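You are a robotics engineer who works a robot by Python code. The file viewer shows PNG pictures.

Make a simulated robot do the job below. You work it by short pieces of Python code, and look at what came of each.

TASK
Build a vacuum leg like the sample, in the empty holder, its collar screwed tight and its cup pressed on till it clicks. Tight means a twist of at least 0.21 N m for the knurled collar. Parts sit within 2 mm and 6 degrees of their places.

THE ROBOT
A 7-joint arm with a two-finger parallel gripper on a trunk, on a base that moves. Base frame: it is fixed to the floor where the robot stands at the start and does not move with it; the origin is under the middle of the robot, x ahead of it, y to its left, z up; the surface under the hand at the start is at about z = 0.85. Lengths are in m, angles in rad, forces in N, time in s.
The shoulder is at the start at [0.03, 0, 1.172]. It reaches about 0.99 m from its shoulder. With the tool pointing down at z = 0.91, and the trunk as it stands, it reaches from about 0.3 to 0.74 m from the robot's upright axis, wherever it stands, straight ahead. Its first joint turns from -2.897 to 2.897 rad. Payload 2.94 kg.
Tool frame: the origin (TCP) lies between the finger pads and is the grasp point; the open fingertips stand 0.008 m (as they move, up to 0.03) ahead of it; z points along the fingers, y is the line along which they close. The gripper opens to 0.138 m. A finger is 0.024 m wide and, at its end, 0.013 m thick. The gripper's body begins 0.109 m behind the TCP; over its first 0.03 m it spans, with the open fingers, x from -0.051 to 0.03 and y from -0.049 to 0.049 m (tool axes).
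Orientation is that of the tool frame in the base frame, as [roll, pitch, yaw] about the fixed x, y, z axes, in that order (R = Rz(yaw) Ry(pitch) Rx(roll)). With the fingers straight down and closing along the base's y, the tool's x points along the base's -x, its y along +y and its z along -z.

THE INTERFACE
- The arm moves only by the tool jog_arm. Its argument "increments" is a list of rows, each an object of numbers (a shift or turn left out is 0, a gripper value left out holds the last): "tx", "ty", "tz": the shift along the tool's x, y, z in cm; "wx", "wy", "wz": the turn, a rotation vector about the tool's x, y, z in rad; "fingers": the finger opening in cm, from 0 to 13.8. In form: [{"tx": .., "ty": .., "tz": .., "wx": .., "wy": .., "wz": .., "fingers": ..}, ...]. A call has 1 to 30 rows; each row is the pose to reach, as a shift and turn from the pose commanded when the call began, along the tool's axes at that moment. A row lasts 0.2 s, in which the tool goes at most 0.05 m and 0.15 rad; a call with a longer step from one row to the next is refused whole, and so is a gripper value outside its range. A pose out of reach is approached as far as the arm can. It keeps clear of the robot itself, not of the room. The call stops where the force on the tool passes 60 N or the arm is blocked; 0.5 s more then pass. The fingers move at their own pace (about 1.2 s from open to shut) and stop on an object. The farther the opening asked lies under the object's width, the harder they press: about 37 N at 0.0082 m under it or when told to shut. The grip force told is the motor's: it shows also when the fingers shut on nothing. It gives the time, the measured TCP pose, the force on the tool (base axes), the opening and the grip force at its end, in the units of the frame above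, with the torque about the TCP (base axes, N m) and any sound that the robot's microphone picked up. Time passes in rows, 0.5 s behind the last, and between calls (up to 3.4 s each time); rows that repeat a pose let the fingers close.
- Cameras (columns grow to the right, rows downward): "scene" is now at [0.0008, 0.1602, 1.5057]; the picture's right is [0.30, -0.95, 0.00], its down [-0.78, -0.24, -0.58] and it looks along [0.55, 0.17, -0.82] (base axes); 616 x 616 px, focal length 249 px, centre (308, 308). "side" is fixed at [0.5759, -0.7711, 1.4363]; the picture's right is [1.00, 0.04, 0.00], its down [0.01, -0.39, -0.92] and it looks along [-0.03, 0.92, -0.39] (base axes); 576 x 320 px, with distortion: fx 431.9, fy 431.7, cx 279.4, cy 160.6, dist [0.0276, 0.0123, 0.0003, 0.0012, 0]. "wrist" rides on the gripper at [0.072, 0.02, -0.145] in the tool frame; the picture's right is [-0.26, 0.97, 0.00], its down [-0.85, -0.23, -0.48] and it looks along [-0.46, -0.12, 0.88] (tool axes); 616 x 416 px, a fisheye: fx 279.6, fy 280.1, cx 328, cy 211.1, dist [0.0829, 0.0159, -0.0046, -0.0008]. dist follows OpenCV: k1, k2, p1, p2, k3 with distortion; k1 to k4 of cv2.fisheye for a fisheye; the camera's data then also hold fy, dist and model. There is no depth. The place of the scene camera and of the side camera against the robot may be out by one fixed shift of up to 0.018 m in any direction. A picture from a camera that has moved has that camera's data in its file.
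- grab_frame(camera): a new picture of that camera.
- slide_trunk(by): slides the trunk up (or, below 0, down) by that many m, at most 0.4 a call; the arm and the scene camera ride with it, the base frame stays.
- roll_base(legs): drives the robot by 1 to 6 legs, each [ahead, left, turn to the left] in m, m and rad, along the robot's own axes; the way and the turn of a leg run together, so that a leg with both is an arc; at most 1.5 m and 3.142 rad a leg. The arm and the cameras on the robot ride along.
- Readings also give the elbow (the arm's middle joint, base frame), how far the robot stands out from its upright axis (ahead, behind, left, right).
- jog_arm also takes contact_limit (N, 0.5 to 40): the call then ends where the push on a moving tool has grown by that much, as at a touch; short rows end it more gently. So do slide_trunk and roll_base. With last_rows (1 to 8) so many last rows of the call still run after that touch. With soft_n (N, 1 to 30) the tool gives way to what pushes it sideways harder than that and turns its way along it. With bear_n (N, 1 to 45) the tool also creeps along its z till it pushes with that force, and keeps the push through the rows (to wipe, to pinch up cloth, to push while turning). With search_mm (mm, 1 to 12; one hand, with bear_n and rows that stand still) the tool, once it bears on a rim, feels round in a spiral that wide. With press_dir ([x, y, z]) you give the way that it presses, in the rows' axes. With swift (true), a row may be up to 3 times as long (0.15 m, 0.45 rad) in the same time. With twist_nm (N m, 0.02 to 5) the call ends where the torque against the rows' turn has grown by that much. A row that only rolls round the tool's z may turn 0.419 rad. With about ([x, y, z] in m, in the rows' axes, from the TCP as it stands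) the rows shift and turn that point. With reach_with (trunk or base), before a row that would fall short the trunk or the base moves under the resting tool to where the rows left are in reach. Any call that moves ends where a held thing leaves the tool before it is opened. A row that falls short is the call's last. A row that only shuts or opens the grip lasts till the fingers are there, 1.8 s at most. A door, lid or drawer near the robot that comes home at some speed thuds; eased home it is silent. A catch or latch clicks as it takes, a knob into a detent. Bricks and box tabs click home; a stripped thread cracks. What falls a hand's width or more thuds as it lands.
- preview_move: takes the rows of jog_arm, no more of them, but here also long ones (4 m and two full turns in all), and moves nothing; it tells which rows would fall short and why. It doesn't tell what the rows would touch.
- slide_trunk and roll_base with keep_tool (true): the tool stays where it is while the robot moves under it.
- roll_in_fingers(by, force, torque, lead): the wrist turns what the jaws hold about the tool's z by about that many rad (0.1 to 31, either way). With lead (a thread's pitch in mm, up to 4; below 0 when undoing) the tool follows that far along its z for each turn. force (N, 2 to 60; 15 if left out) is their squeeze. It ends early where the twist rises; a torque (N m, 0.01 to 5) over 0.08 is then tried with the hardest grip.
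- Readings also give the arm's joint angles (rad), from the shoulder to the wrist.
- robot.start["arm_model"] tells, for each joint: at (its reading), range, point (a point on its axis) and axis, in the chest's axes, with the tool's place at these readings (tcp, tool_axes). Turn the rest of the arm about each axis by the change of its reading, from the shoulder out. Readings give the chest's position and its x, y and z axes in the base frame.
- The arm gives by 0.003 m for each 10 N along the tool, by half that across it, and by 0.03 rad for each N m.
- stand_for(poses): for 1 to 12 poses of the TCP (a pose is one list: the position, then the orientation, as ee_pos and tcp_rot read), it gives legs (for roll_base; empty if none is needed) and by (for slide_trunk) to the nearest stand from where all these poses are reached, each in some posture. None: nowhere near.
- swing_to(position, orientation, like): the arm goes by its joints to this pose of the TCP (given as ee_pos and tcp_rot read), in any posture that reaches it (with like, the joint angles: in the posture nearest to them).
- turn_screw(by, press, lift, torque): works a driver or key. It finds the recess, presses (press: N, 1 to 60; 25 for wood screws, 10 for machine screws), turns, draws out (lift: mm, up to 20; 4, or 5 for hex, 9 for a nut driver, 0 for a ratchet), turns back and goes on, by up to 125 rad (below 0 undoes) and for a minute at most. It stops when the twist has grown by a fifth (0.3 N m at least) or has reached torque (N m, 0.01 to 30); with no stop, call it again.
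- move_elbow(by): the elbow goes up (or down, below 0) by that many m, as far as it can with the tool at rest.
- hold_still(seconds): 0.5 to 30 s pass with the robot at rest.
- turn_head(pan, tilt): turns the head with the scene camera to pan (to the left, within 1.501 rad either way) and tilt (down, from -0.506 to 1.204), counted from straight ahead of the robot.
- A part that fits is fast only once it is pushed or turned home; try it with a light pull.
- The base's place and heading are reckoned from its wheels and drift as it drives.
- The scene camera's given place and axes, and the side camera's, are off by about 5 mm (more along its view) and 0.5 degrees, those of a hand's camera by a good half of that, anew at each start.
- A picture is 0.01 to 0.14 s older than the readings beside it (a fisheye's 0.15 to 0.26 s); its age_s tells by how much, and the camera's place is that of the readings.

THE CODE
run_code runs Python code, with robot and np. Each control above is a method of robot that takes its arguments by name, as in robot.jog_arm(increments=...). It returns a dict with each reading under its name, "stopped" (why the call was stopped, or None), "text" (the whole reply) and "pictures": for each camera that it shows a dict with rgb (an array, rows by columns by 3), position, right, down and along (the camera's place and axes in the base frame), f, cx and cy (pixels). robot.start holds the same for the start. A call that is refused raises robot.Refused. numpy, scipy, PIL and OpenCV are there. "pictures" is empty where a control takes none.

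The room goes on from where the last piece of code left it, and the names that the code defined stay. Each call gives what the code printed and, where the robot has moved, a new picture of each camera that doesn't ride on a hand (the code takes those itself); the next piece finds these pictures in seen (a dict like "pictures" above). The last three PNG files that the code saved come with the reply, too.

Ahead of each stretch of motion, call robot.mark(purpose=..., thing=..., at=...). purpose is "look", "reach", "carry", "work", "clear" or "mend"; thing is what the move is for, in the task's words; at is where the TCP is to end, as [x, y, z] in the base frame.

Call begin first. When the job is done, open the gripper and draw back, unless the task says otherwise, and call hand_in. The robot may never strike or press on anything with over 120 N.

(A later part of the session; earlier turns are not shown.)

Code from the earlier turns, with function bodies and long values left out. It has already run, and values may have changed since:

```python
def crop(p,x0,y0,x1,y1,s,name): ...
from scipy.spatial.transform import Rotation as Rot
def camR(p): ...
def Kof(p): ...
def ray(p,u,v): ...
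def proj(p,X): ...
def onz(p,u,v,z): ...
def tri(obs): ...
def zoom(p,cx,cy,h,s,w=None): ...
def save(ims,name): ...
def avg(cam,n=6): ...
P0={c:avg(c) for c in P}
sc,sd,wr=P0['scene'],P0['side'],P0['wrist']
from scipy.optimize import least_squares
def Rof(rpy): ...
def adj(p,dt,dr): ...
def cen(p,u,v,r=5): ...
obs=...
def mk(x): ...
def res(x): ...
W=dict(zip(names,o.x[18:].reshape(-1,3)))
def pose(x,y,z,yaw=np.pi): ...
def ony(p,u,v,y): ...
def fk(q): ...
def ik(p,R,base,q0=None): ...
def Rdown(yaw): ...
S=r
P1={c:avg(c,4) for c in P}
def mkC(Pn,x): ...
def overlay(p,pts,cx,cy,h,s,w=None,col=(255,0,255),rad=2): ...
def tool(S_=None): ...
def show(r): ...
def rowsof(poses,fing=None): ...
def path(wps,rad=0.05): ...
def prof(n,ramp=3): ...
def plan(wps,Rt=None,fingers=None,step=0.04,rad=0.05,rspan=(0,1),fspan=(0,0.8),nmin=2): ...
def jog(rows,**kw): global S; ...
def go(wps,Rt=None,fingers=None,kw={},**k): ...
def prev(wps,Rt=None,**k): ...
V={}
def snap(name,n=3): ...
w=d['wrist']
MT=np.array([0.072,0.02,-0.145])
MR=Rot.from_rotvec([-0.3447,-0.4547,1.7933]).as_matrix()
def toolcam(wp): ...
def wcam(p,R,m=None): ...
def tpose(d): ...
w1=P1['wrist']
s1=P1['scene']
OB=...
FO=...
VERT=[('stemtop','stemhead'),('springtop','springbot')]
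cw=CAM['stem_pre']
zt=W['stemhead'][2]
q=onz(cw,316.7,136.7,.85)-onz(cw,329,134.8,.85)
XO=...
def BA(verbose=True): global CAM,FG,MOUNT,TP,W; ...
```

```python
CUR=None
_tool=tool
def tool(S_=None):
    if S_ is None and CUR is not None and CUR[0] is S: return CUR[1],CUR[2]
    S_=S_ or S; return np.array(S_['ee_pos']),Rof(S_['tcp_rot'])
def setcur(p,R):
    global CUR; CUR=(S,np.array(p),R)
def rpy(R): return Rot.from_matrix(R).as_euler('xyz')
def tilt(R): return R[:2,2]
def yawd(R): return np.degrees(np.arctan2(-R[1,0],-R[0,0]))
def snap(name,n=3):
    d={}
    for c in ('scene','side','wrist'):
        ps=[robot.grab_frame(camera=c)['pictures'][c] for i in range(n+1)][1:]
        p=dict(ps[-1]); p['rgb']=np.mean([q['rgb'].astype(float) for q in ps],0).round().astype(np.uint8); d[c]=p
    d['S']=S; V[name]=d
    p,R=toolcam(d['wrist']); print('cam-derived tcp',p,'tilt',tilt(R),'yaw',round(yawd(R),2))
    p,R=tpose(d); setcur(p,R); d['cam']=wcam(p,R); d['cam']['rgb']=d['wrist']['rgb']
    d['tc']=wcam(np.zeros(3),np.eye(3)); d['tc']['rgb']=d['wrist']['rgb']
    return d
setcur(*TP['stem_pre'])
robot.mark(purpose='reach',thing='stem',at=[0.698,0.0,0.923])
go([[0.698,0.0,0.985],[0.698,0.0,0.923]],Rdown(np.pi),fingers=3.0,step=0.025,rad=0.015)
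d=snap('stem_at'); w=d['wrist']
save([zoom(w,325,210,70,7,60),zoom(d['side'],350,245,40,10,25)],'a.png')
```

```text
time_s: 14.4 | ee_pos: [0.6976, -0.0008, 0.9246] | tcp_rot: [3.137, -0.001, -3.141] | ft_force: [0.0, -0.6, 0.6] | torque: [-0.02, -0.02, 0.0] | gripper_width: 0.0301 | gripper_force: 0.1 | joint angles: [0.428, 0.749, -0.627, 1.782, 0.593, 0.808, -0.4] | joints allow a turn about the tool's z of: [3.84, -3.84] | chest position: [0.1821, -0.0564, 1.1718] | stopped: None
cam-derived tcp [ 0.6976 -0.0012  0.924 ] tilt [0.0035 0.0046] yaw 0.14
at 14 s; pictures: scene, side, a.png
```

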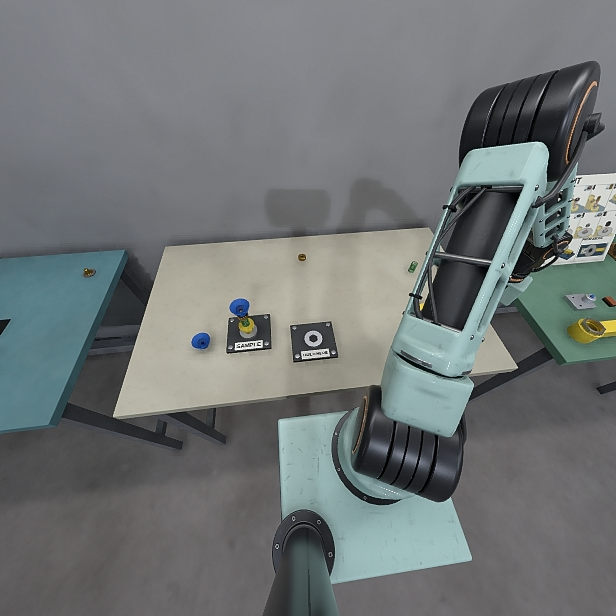

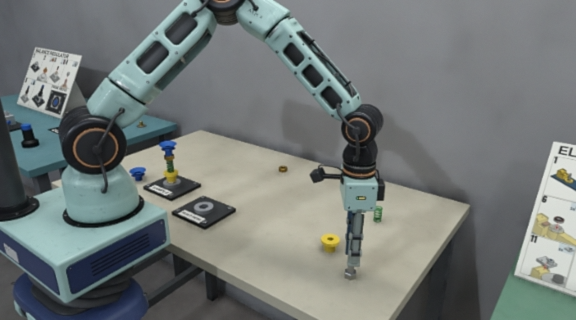

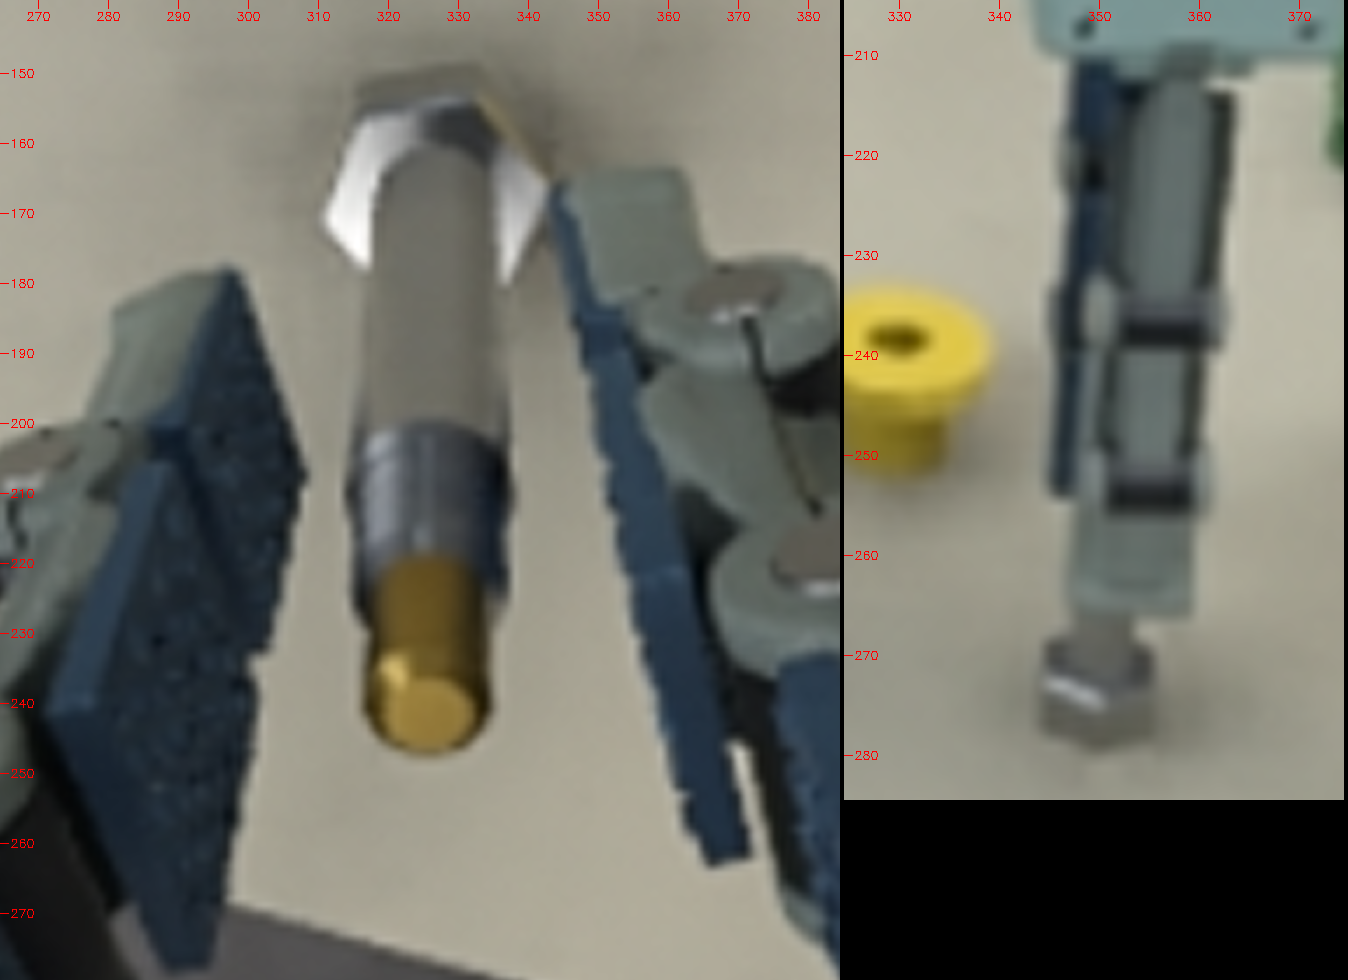

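```python
OB+=[('stemtop','stem_at',(325.8,241.5),.3),('stemhead','stem_at',(327.1,168.6),.4)]
print(proj(d['cam'],[W['guide'],W['springtop']]))
def darkcen(p,u,v,r,thr=None):
    g=p['rgb'].astype(float).mean(2); x0,y0=int(round(u))-r,int(round(v))-r
    w=g[y0:y0+2*r+1,x0:x0+2*r+1]; yy,xx=np.mgrid[y0:y0+2*r+1,x0:x0+2*r+1]; m=np.hypot(xx-u,yy-v)<=r
    hi=np.percentile(w[m],85); lo=np.percentile(w[m],5); k=np.clip((hi*.85+lo*.15-w)/((hi-lo)*.35),0,1)*m
    return (k*xx).sum()/k.sum(),(k*yy).sum()/k.sum()
g=darkcen(w,*proj(d['cam'],W['guide'])[0],16); print(g)
OB+=[('guide','stem_at',g,.4)]
BA()
p,R=TP['stem_at']
for n in ('stemtop','stemhead'): print(n,R.T@(W[n]-p))
save([overlay(CAM['stem_at'],np.array(list(W.values())),308,208,208,2,308)],'a.png')
```

```text
[[449.9396  99.5901]
 [585.5058 223.1335]]
(np.float64(450.49051846545206), np.float64(96.67361900553813))
cost 38.634429289971024 mount [ 0.0017  0.003  -0.001   0.0053 -0.0024 -0.0048] [0.0005 0.0004 0.0011 0.0017 0.002  0.0016] odo [-0.0023 -0.0004  0.0027] fg [0.0116 0.008  0.0295 0.0334 0.0395 0.0729 0.0004 0.0269 0.0245]
0 [0.3501 0.2507 1.1966] [-0.     -0.     -0.     -0.0011  0.0002  0.    ]
1 [0.3507 0.2497 1.1968] [ 0.0004 -0.0001 -0.     -0.0004 -0.0002  0.0012]
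stem_at [ 0.6982 -0.0012  0.924 ] [ 0.0006 -0.0002 -0.0003  0.     -0.0008 -0.0007]
stem_pre [0.6913 0.0043 1.0118] [-0.0011  0.0003  0.0002  0.0015  0.0006 -0.    ]
A [0.2583 0.2509 0.8641]
B [0.3117 0.3274 0.8637]
C [0.3971 0.2679 0.8626]
D [0.3437 0.1912 0.8627]
SC [0.2694 0.4162 0.8661]
SD [0.2162 0.341  0.862 ]
collar [0.538  0.5501 0.8606]
cup [0.0784 0.4659 0.8832]
guide [0.6606 0.0989 0.8774]
holder [0.3275 0.2598 0.8715]
sample [0.2012 0.4098 0.9951]
springbot [0.7963 0.235  0.85  ]
springtop [0.7962 0.2349 0.8871]
stemhead [0.6977 0.0004 0.8602]
stemtop [0.6977 0.0003 0.9599]
big [] finger rms 0.6502233920775782 [[0.6, -0.4], [-0.6, -0.2], [-0.0, 0.3], [0.2, 0.7], [0.1, -0.5], [-1.2, 0.4], [-0.0, -1.3]]
stemtop [ 0.0004  0.0016 -0.0359]
stemhead [0.0006 0.0013 0.0638]
at 14 s; pictures: a.png
```

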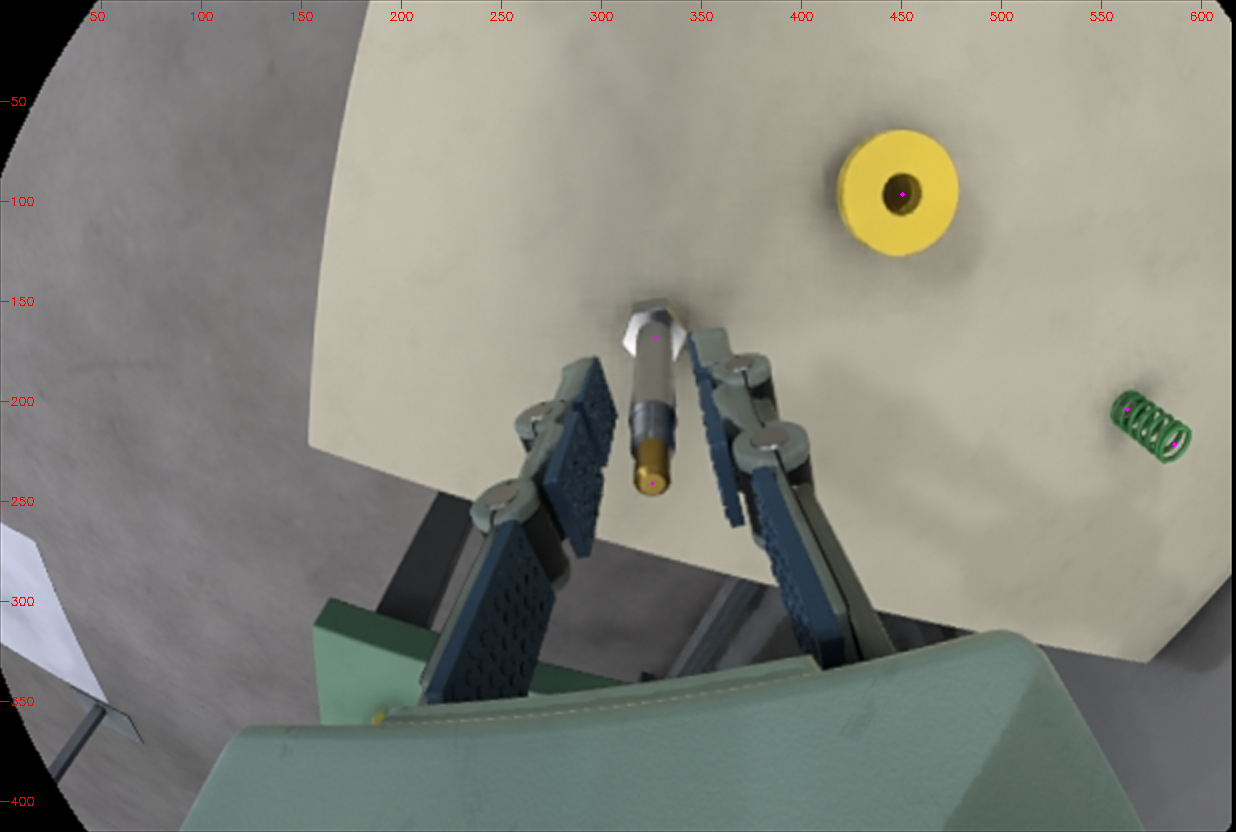

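```python
jog([dict(tx=.04,ty=.13,fingers=2.2),dict(tx=.04,ty=.13,fingers=1.5),dict(tx=.04,ty=.13,fingers=0.0)])
d=snap('stem_grip'); w=d['wrist']
save([zoom(w,325,210,70,7,60),zoom(d['side'],350,245,40,10,25)],'a.png')
```

```text
time_s: 15.5 | ee_pos: [0.6971, 0.0013, 0.9233] | tcp_rot: [3.137, -0.001, -3.141] | ft_force: [-0.5, -0.5, -0.3] | mean force: [0.24, 0.09, -0.17] | torque: [0.04, 0.04, -0.02] | gripper_width: 0.0138 | gripper_force: 37.1 | joint angles: [0.424, 0.747, -0.627, 1.785, 0.593, 0.806, -0.398] | joints allow a turn about the tool's z of: [3.84, -3.84] | chest position: [0.1821, -0.0564, 1.1718] | stopped: None
cam-derived tcp [0.6966 0.0013 0.9238] tilt [0.0022 0.0057] yaw 0.12
at 15 s; pictures: scene, side, a.png
```

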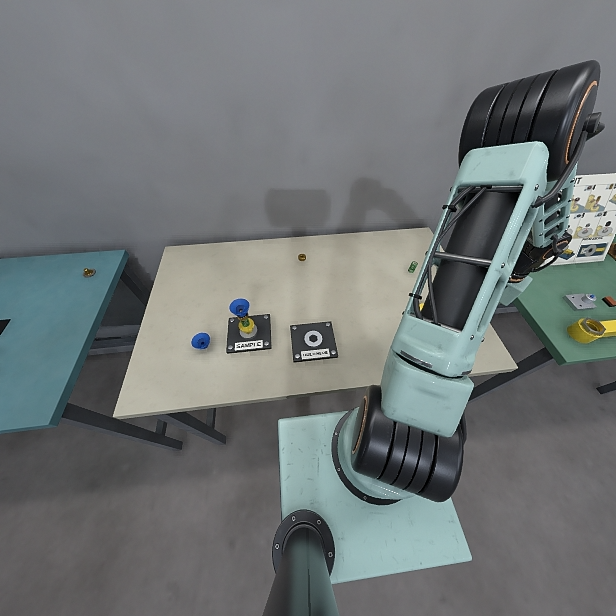

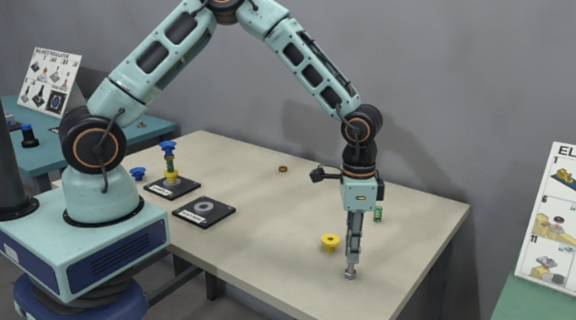

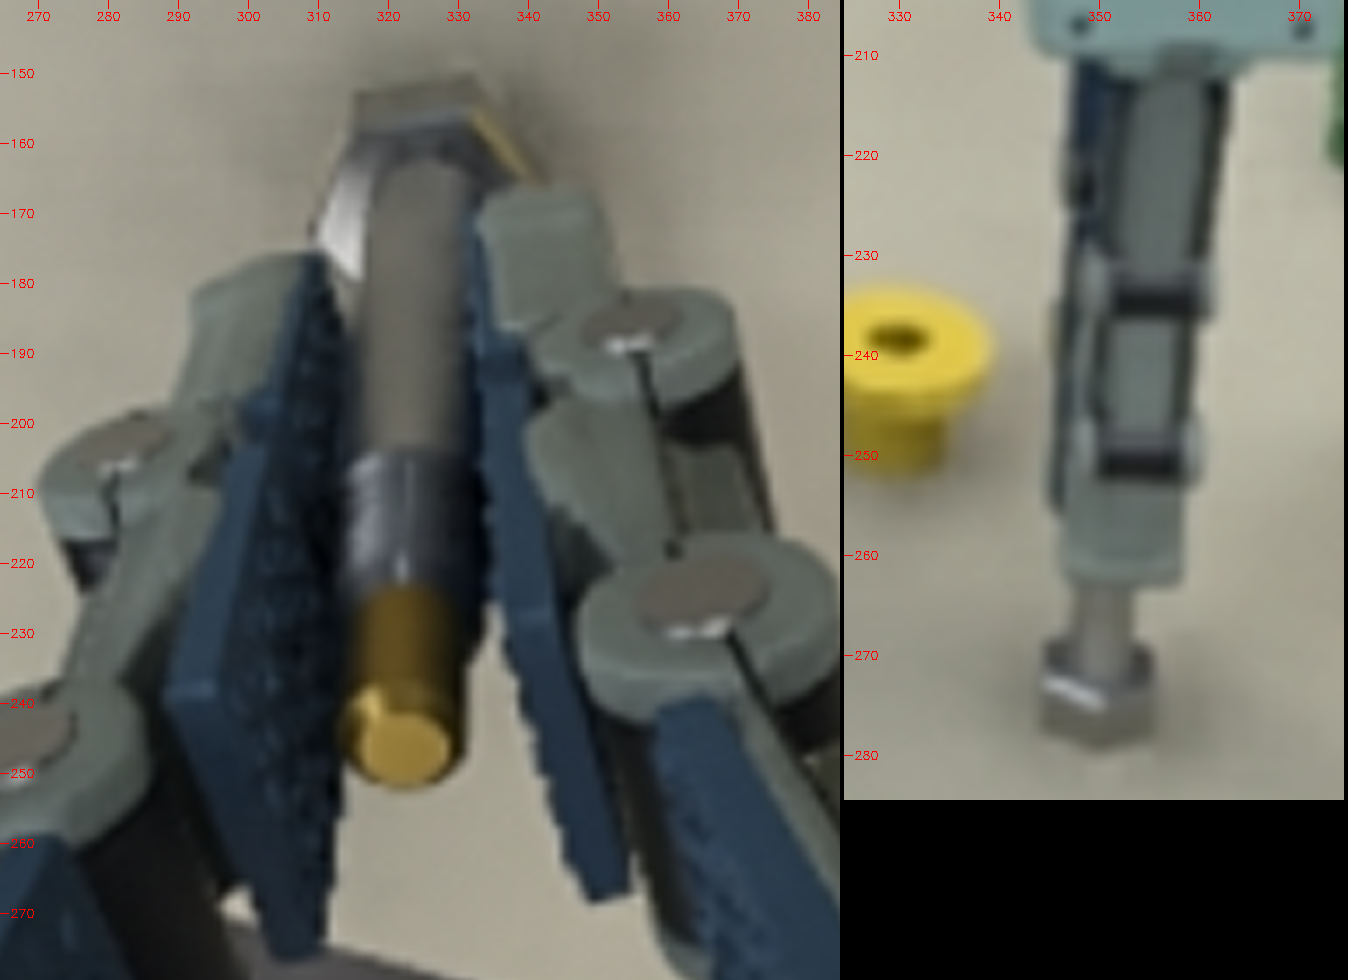

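```python
tc=d['tc']
print('top',onz(tc,322.3,246.6,-0.0362)); a,b_=onz(tc,315.3,152.6,.075),onz(tc,331.8,150.2,.075); print(a,b_,np.linalg.norm(a-b_),np.degrees(np.arctan2(*(b_-a)[[1,0]])))
H=W['holder'].copy()
robot.mark(purpose='carry',thing='stem into the empty holder',at=[float(H[0]),float(H[1]),0.935])
Rh=Rdown(np.pi+np.radians(30.5))
wps=[[0.697,0.001,1.0],[H[0],H[1],1.0],[H[0],H[1],0.962]]
prev(wps,Rh,rad=0.045)
go(wps,Rh,rad=0.045,rspan=(0.1,0.9))
d=snap('stem_hov'); w=d['wrist']
save([overlay(d['cam'],np.array(list(W.values())),308,208,208,2,308)],'a.png')
save([zoom(w,325,190,80,6,70),zoom(d['side'],203,195,30,12,25)],'b.png')
save([zoom(d['scene'],313,325,40,10,40)],'c.png')
```

```text
top [-0.002  -0.0008 -0.0362]
[ 0.0129 -0.0055  0.075 ] [0.0114 0.0081 0.075 ] 0.013615860171416146 96.32329640946331
every row is in reach
time_s: 17.3 | ee_pos: [0.5619, 0.0961, 1.0004] | tcp_rot: [3.141, 0.004, -2.934] | ft_force: [0.5, 0.2, 0.2] | torque: [0.03, 0.0, -0.01] | gripper_width: 0.0 | gripper_force: 28.1 | joint angles: [-0.045, 0.335, -0.75, 2.155, 0.332, 0.759, -0.178] | joints allow a turn about the tool's z of: [3.84, -3.142] | chest position: [0.1835, -0.0552, 1.1723] | stopped in row 8: the held thing left the tool; the commanded pose is now the measured one | stopped: stopped in row 8: the held thing left the tool; the commanded pose is now the measured one
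cam-derived tcp [0.563  0.0955 1.0018] tilt [0.004  0.0019] yaw 12.03
at 17 s; pictures: scene, side, a.png, b.png, c.png
```

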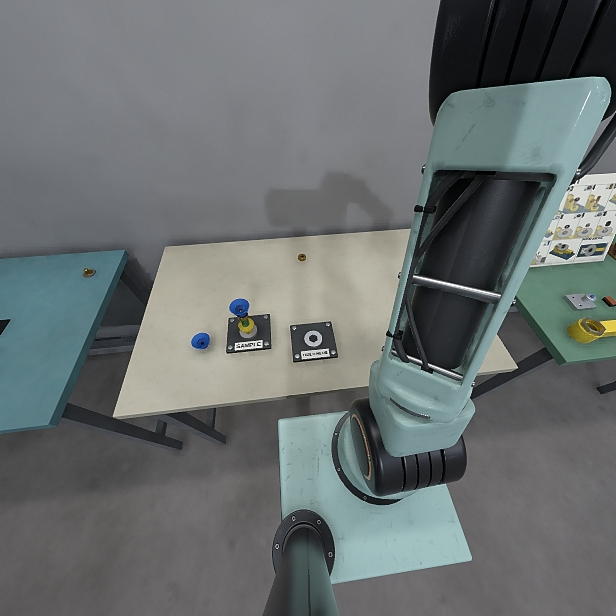

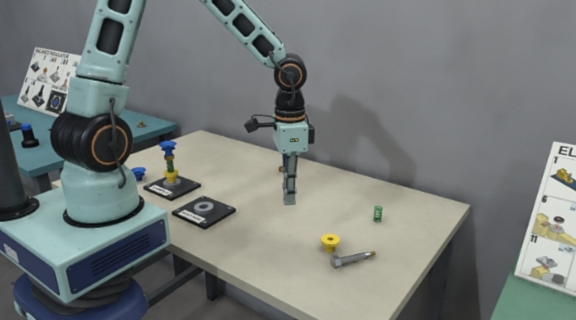

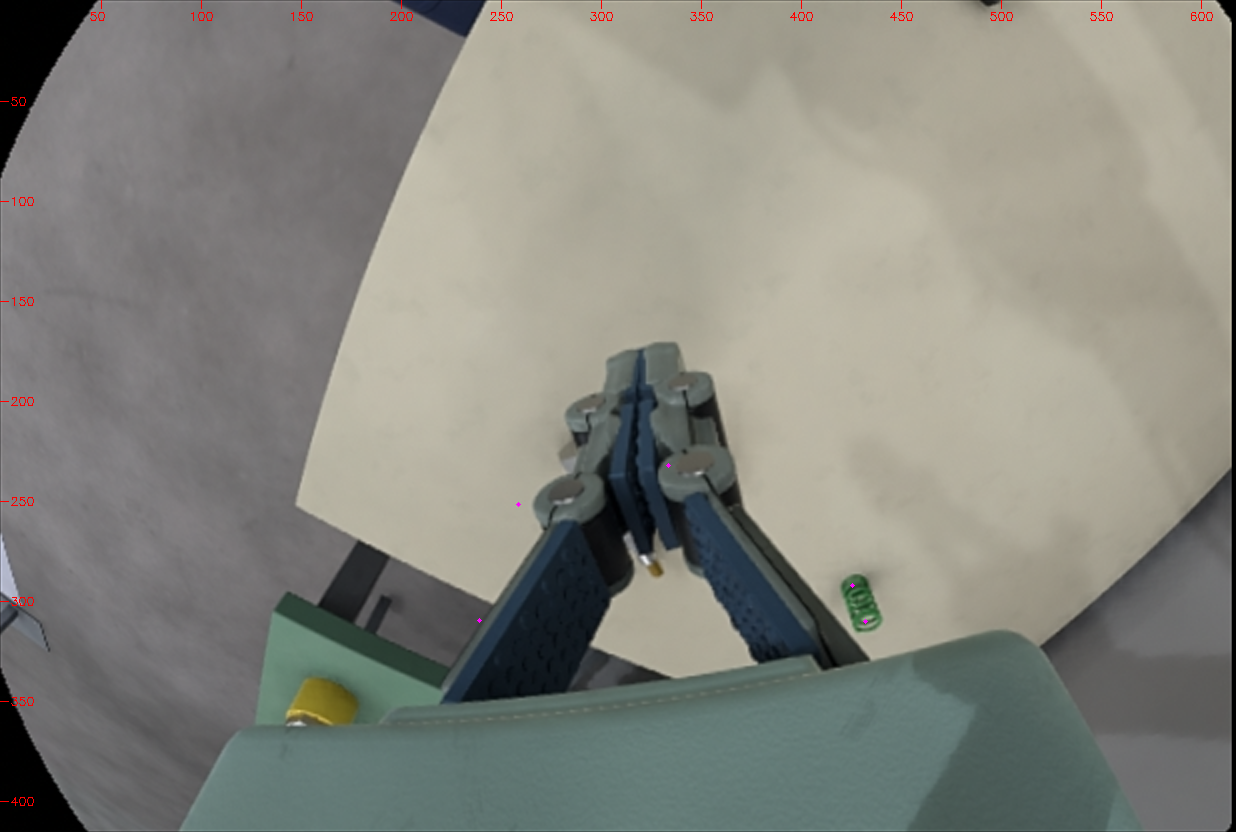

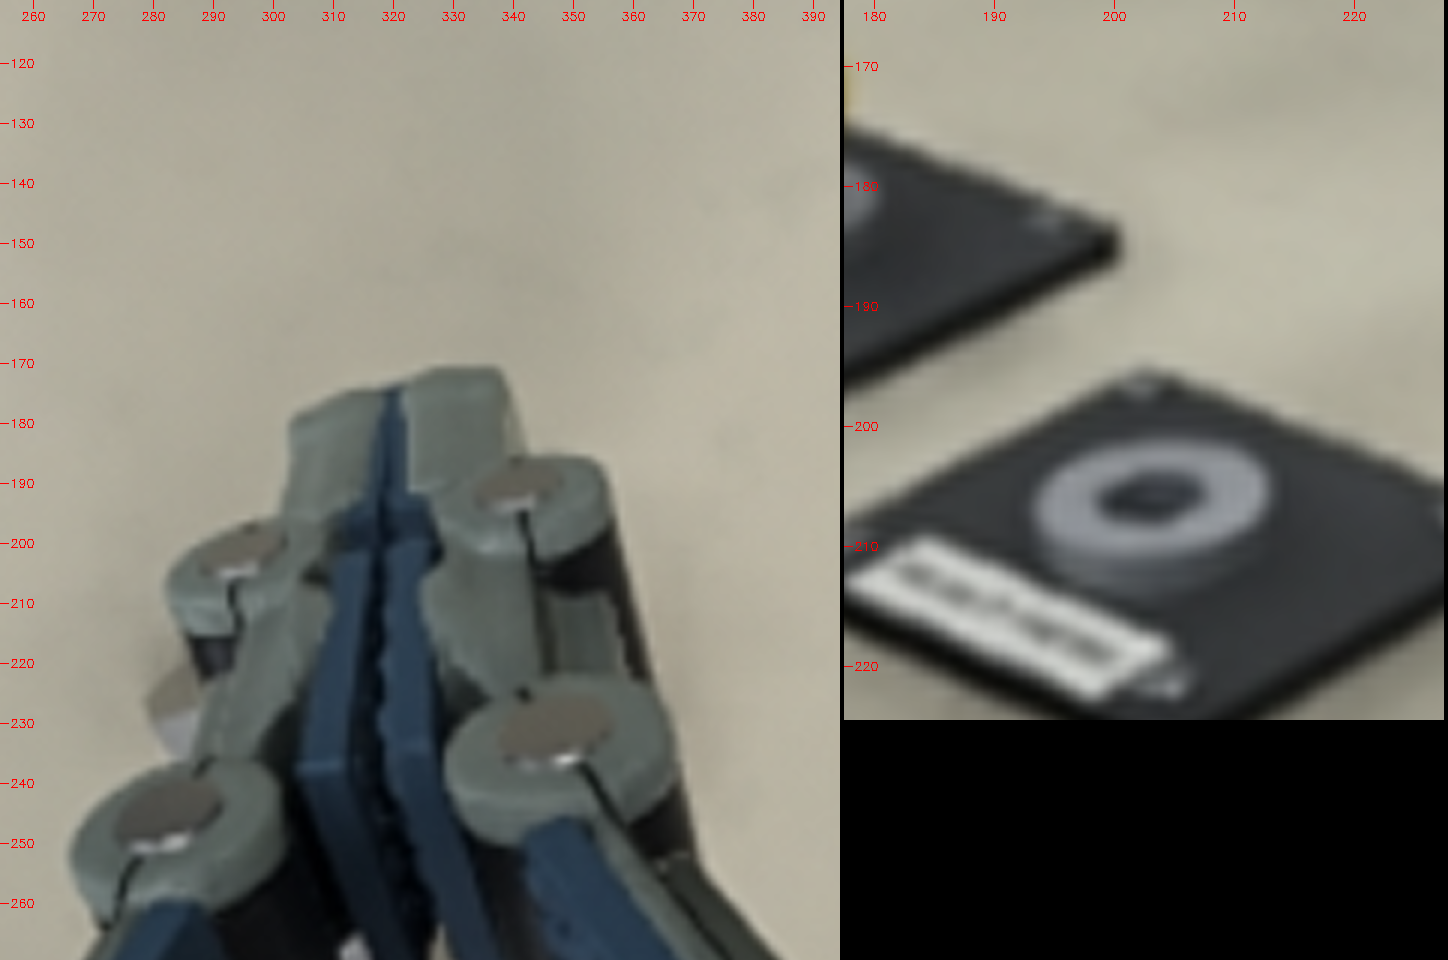

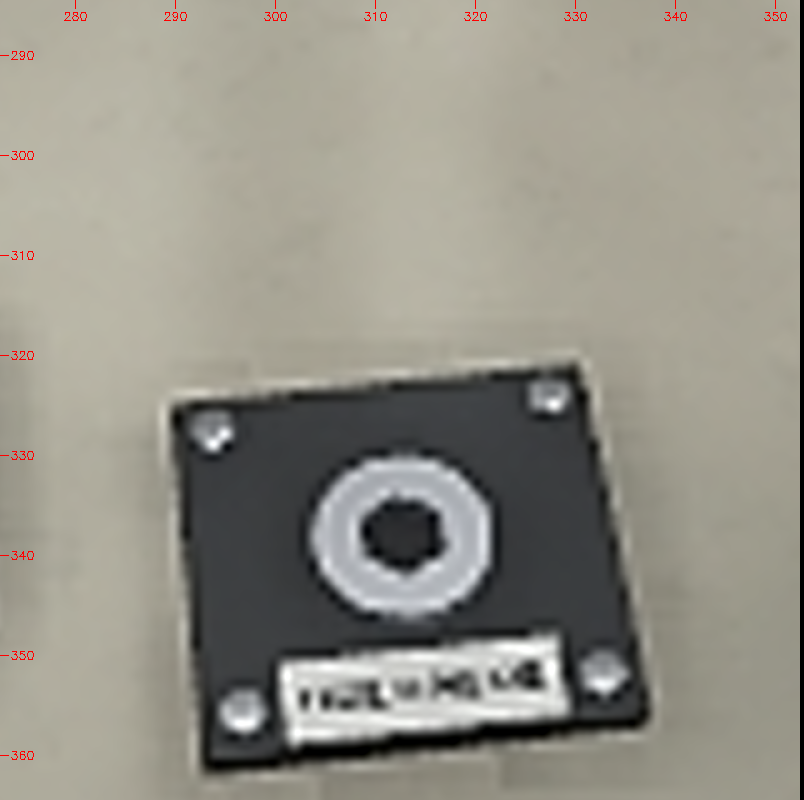

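```python
V['drop']=V.pop('stem_hov')
save([zoom(d['side'],345,252,24,12,38),zoom(V['stem_pre']['side'],335,252,24,12,24)],'a.png')
save([zoom(d['wrist'],305,255,45,10,45)],'b.png')
print(S['text'])
a=V['stem_at']['wrist']; b_=V['stem_grip']['wrist']
def bright(im,g=0.55): return (255*(im/255.)**g).astype(np.uint8)
save([bright(zoom(a,325,205,60,8,40)),bright(zoom(b_,325,205,60,8,40))],'c.png')
```

```text
time_s: 17.3
ee_pos: [0.5619, 0.0961, 1.0004]
tcp_rot: [3.141, 0.004, -2.934]
ft_force: [0.5, 0.2, 0.2]
torque: [0.03, 0.0, -0.01]
gripper_width: 0.0
gripper_force: 28.1
joint angles: [-0.045, 0.335, -0.75, 2.155, 0.332, 0.759, -0.178]
elbow: [0.298, 0.0781, 1.5077]
joints allow a turn about the tool's z of: [3.84, -3.142]
trunk travel left (down, up): [-0.393, 0.061]
robot x, y, heading: [0.1845, -0.0554, 0.954]
stands out: [0.397, 0.283, 0.283, 0.283]
chest position: [0.1835, -0.0552, 1.1723]
chest axes: [[0.5792, 0.8152, 0.0002], [-0.8152, 0.5792, 0.0005], [0.0003, -0.0004, 1.0]]
head pan, tilt: [-0.115, 0.956]
stopped in row 8: the held thing left the tool; the commanded pose is now the measured one
at 17 s; pictures: a.png, b.png, c.png
```

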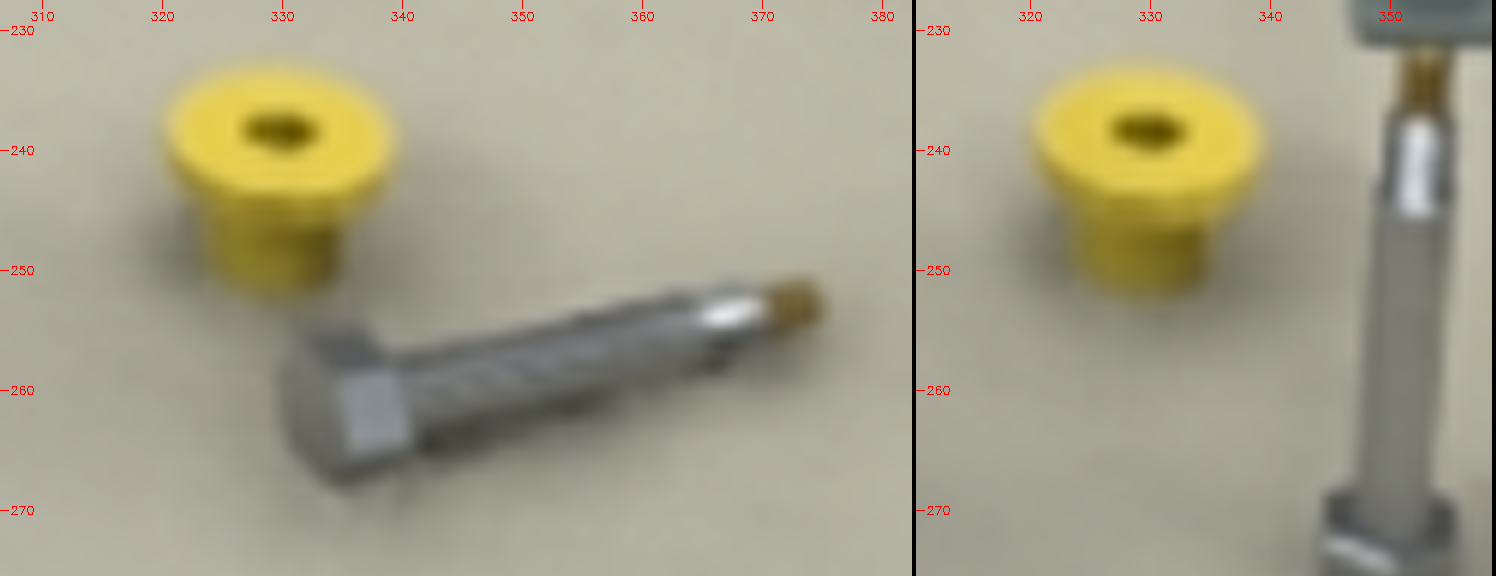

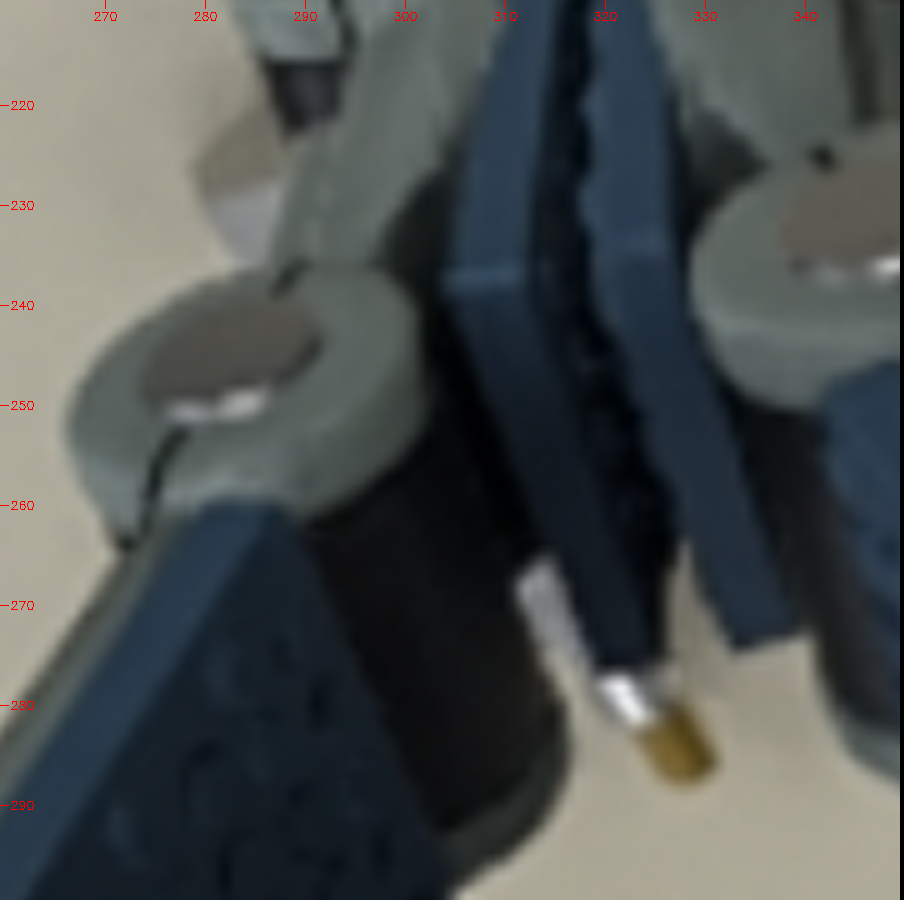

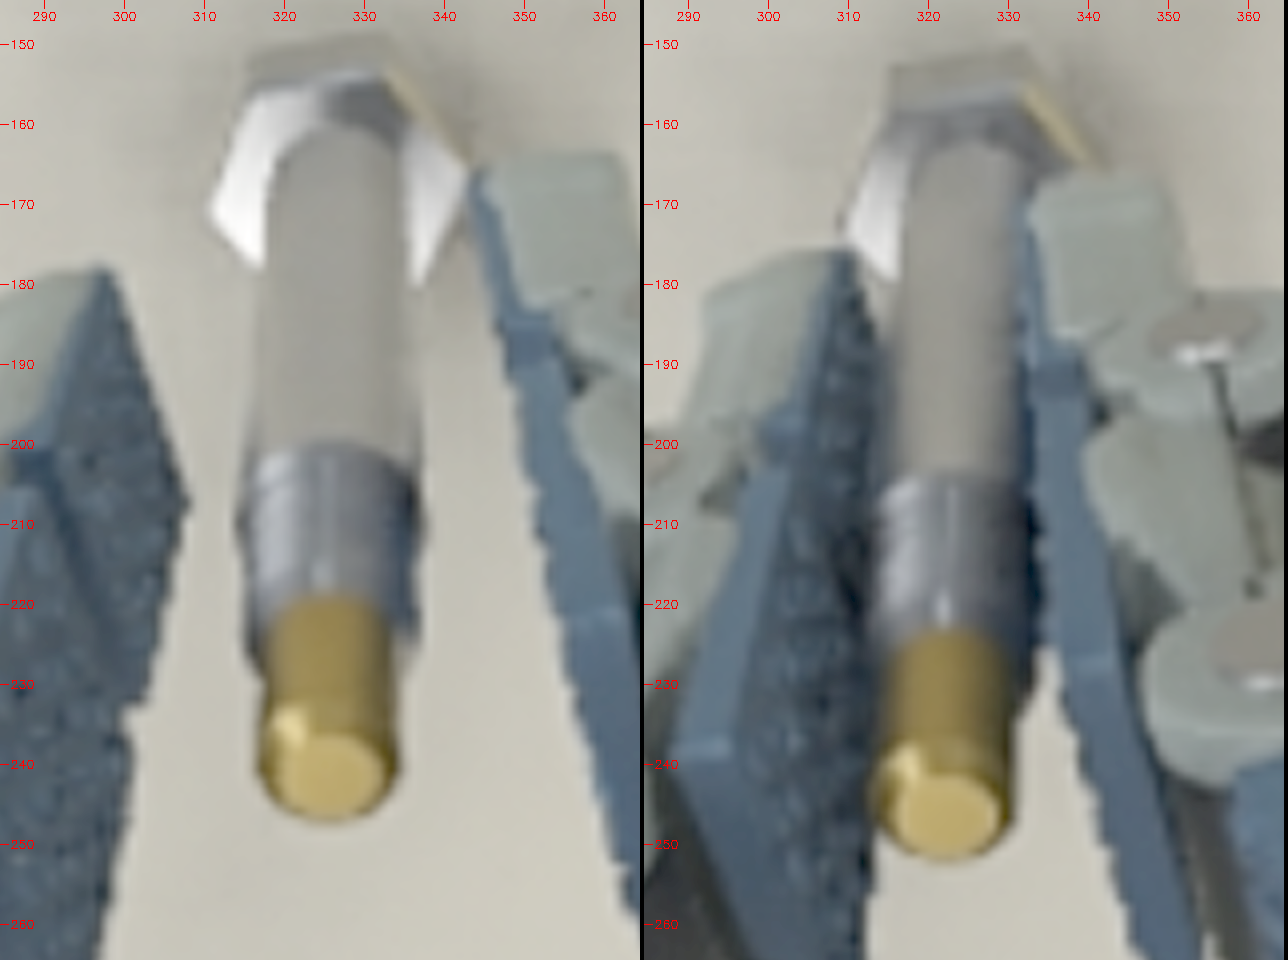

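```python
SD=CAM['sd']; ZT=0.8487
tip,e=tri([(SD,374.3,252.7),(d['cam'],328.9,286.8)]); print('tip',tip,e,onz(SD,374.3,252.7,ZT+.0045),onz(d['cam'],328.9,286.8,ZT+.0045))
hb=onz(SD,332.5,261.8,ZT+.0125); print('head bottom',hb,np.linalg.norm(tip-hb),np.degrees(np.arctan2(*(tip-hb)[[1,0]])))
print(onz(d['cam'],278.7,226.5,ZT+.0125))
ax=(tip-hb); ax[2]=0; ax/=np.linalg.norm(ax); lf=np.array([-ax[1],ax[0],0]); print('guide in stem axes',(W['guide']-hb)@ax,(W['guide']-hb)@lf)
for a_,b_ in [((320.4,238.4),(339.4,238.4)),((323.5,249),(335,249))]:
    print(np.linalg.norm(ony(SD,*a_,.099)-ony(SD,*b_,.099)))
cw=CAM['stem_pre']; print('flange',np.linalg.norm(onz(cw,389,95.5,.8774)-onz(cw,432.8,95.5,.8774)),np.linalg.norm(onz(cw,411,73.2,.8774)-onz(cw,411,118,.8774)),'hole',np.linalg.norm(onz(cw,411.6,88.4,.8774)-onz(cw,411.6,103.4,.8774)))
cw=CAM['stem_at']
def onaxis(p,u,v,xy):
    o,dd=ray(p,u,v); t=((np.array(xy[:2])-o[:2])@dd[:2])/(dd[:2]@dd[:2]); X=o+t*dd; return X[2],np.linalg.norm(X[:2]-xy[:2])
for uv in [(317.8,170),(335.3,170),(314,210),(337.7,210),(315.2,225),(336.8,223),(318,228),(333.6,228),(316.6,240),(334.6,240)]: print(uv,np.round(onaxis(cw,*uv,W['stemtop']),4))
```

```text
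tip [0.7669 0.0869 0.8515] [0.0035, 0.0035] [0.7632 0.0801 0.8532] [0.7699 0.0879 0.8532]
head bottom [0.6617 0.0309 0.8612] 0.11959414425217231 28.026896812305935
[0.66   0.0325 0.8612]
guide in stem axes 0.03096052985164553 0.06053665578303785
0.04464915605541996
0.027326240300127005
flange 0.04468832827752623 0.04420770706154636 hole 0.014789433585920388
(317.8, 170) [0.8645 0.0071]
(335.3, 170) [0.8637 0.0066]
(314, 210) [0.9299 0.007 ]
(337.7, 210) [0.9294 0.0066]
(315.2, 225) [0.9458 0.0056]
(336.8, 223) [0.9435 0.0057]
(318, 228) [0.9484 0.0041]
(333.6, 228) [0.9482 0.0039]
(316.6, 240) [0.9593 0.0044]
(334.6, 240) [0.9591 0.0042]
at 17 s; pictures: none, as the robot has not moved
```

```python
Z=np.array([0,0,1.])
def Rslant(head,lam):
    a=np.array([np.cos(head),np.sin(head),0]); z=-np.sin(lam)*a-np.cos(lam)*Z; x=-np.cos(lam)*a+np.sin(lam)*Z
    return np.stack([x,np.cross(z,x),z],1)
hb=np.array([0.662,0.035,0.861]); ang=np.radians(26); a=np.array([np.cos(ang),np.sin(ang),0])
Rp=Rslant(ang,np.radians(33)); G=hb+0.055*a; G[2]=ZT+0.0015
T=G-Rp@[-0.0116,0,0.0303]; pre=T+[0,0,0.03]-0.012*Rp[:,2]; print(T,pre)
base=(0.1825,-0.056,0.954)
print(ik(T,Rp,base,np.array(S['joint angles'])))
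Rpl=Rslant(np.radians(144),np.radians(33-94)); print(ik([H[0]+.015,H[1]-.012,0.925],Rpl,base,np.array([.5,.6,0,2.2,1,1,1.])))
wps=[pre+[-.01,0,.05],pre]
prev(wps+[T],Rp,rspan=(0,.7))
robot.mark(purpose='mend',thing='fallen stem',at=T.tolist())
go(wps,Rp,fingers=2.9,step=0.035,rspan=(0,.92))
d=snap('ly_pre'); w=d['wrist']
save([overlay(d['cam'],np.array([W['guide'],W['springtop'],W['holder'],G]),308,208,208,2,308)],'a.png')
save([zoom(w,325,200,100,5,60),zoom(d['side'],350,245,30,12,36)],'b.png')
```

```text
[0.7175 0.0621 0.8819] [0.7234 0.0649 0.922 ]
(array([ 0.7149,  1.2353, -0.    ,  0.8696, -0.1164,  1.6019, -0.1846]), np.float64(2.0045842150309024e-13))
(array([-0.1648,  1.0562, -0.7979,  2.2075,  1.3213,  1.7261,  3.002 ]), np.float64(0.0015029502330653562))
every row is in reach
time_s: 19.6 | ee_pos: [0.7236, 0.0649, 0.9224] | tcp_rot: [3.141, -0.579, -2.69] | ft_force: [0.6, -0.2, -0.8] | torque: [0.01, 0.02, 0.0] | gripper_width: 0.0276 | gripper_force: 0.0 | joint angles: [0.513, 1.251, -0.531, 0.824, 0.318, 1.707, -0.394] | joints allow a turn about the tool's z of: [3.665, -2.793] | chest position: [0.1832, -0.0547, 1.1723] | stopped: None
cam-derived tcp [0.7237 0.0644 0.9229] tilt [-0.4914 -0.2372] yaw 25.9
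at 20 s; pictures: scene, side, a.png, b.png
```

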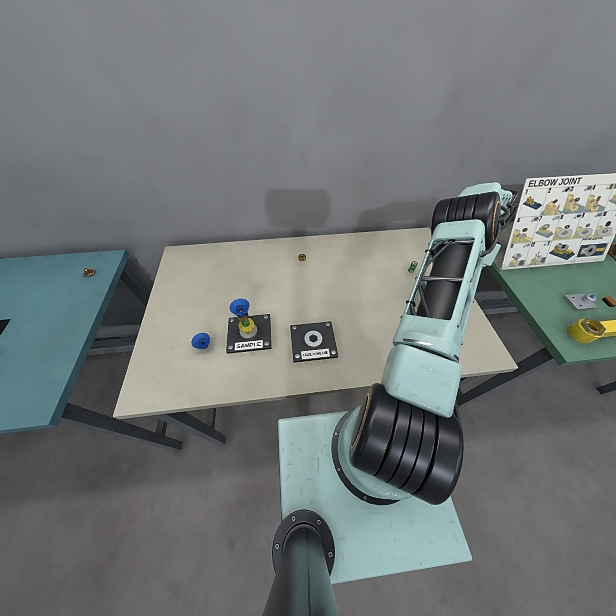

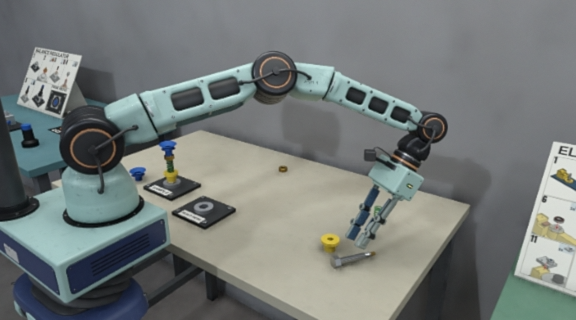

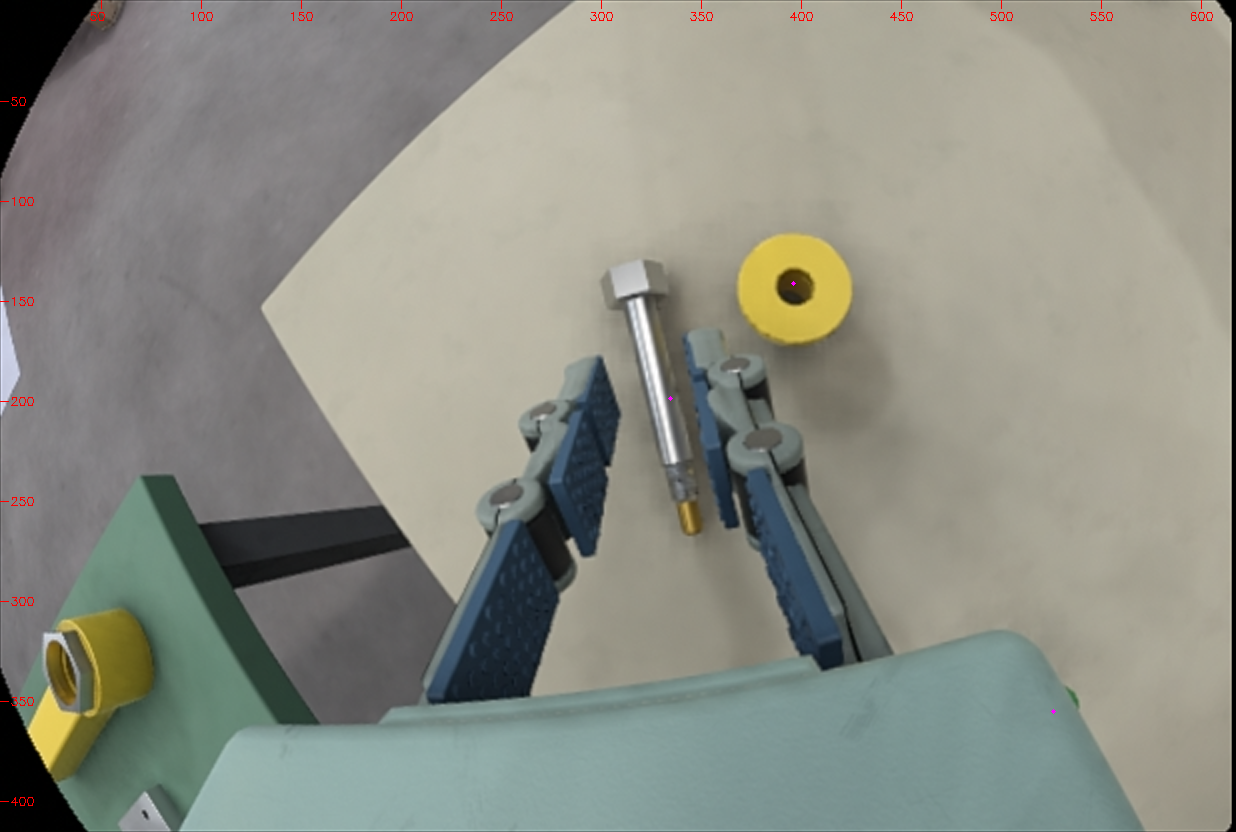

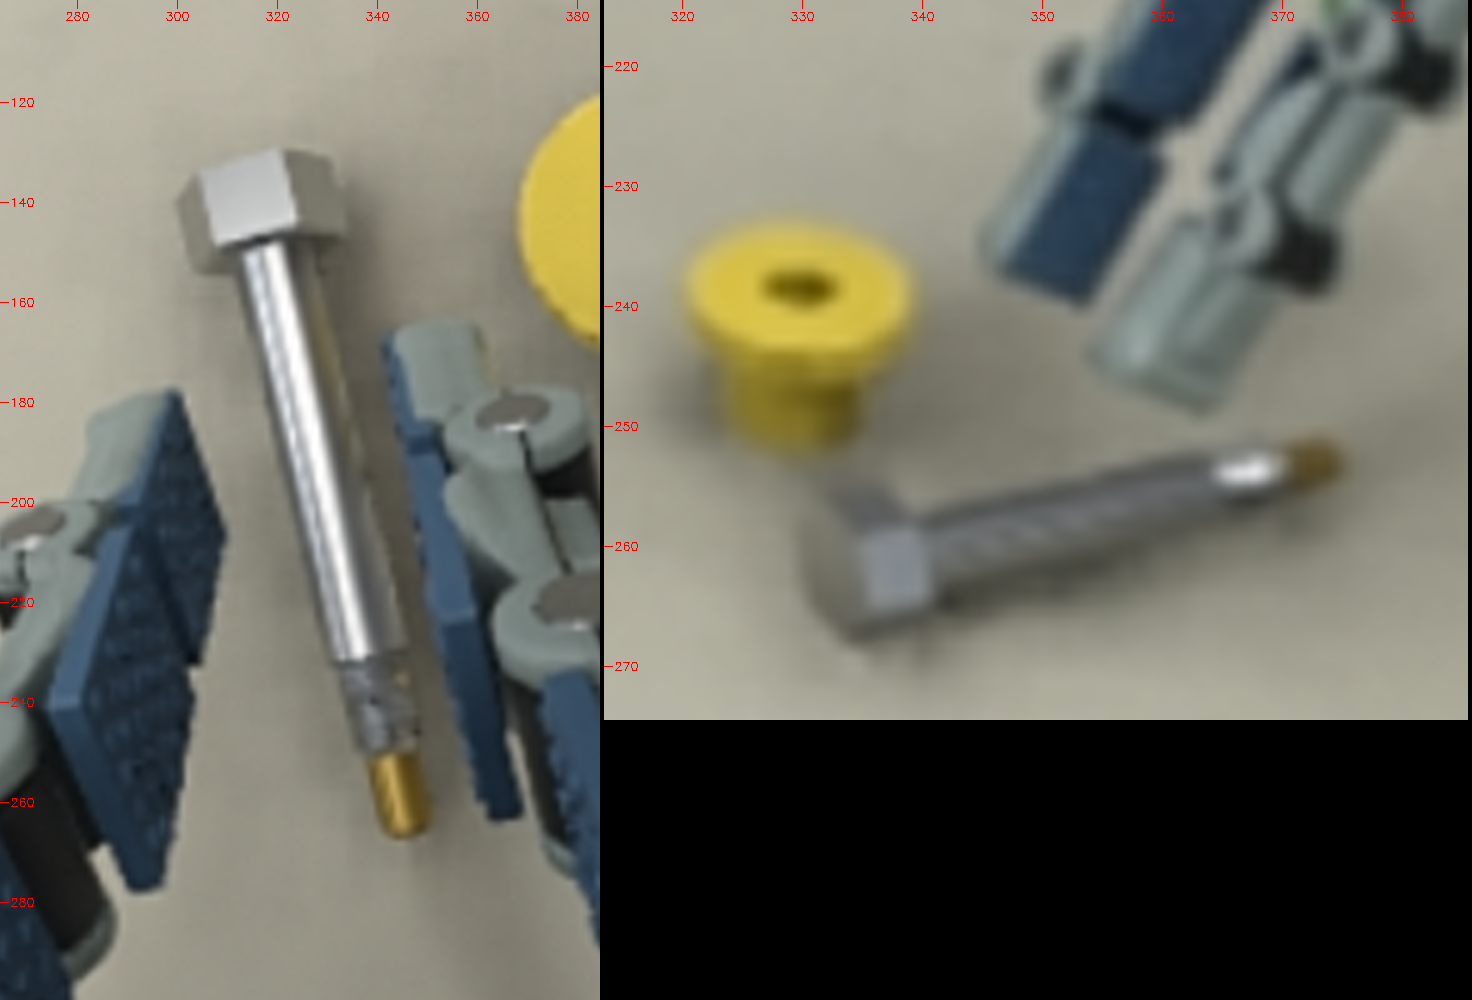

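```python
save([zoom(w,318,143,22,14,24),zoom(w,341,248,22,14,18),zoom(w,396,143,32,9,32)],'a.png')
OB+=[('guide','ly_pre',darkcen(w,397,143,14),.3)]
XO+=[('ly_pre','sd',1,1,-1,0,(353.3,240.2))][:0]
print(proj(SD,tool()[0]+tool()[1]@[-0.0116,0.014,0.0303]),proj(SD,tool()[0]+tool()[1]@[0.0116,0.014,0.0303]),'seen (353.3,240.2),(346,236.3)')
def seq(headf,n=26,ps=(0.05,0.6),ys=(0.3,0.95),zt=1.06):
    p,R=tool(); e=np.array([H[0],H[1],0])-0.015*np.array([np.cos(headf),np.sin(headf),0])
    out,s=path([p,[p[0],p[1],zt],e+[0,0,zt],e+[0,0,0.92]],0.08); u=prof(n); poses=[]
    for ui in u:
        f=lambda sp: np.clip((ui-sp[0])/(sp[1]-sp[0]),0,1)
        poses.append((np.array([np.interp(ui*s[-1],s,out[:,k]) for k in range(3)]),Rslant(ang+(headf-ang)*f(ys),np.radians(33-94*f(ps)))))
    return poses
for hf in (144,204):
  for ps,ys in [((.05,.6),(.3,.9)),((.05,.9),(.05,.9)),((.05,.4),(.4,.9))]:
    print(hf,ps,ys,robot.preview_move(increments=rowsof(seq(np.radians(hf),ps=ps,ys=ys)))['text'])
```

```text
[[353.2912 239.9533]] [[346.353  237.1557]] seen (353.3,240.2),(346,236.3)
144 (0.05, 0.6) (0.3, 0.9) would fall short: row 13, 14, 15, 16, 17 (row 13: joint 4 at its end (1 is at the shoulder); short by 0.005 m and 0.035 rad; another posture of the arm reaches the last pose; with reach_with the robot looks for a place from which the rows are in reach)
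144 (0.05, 0.9) (0.05, 0.9) every row is in reach
144 (0.05, 0.4) (0.4, 0.9) would fall short: row 10, 11, 12, 13, 14, 15, 16, 17, 18, 19, 20, 21 (row 10: joint 4 at its end (1 is at the shoulder); short by 0.022 m and 0.157 rad; another posture of the arm reaches the last pose; with reach_with the robot looks for a place from which the rows are in reach)
204 (0.05, 0.6) (0.3, 0.9) every row is in reach
204 (0.05, 0.9) (0.05, 0.9) every row is in reach
204 (0.05, 0.4) (0.4, 0.9) would fall short: row 10, 11, 12, 13, 14, 15, 16 (row 10: joint 4 at its end (1 is at the shoulder); short by 0.022 m and 0.157 rad; another posture of the arm reaches the last pose; with reach_with the robot looks for a place from which the rows are in reach)
at 20 s; pictures: scene, side, a.png
```

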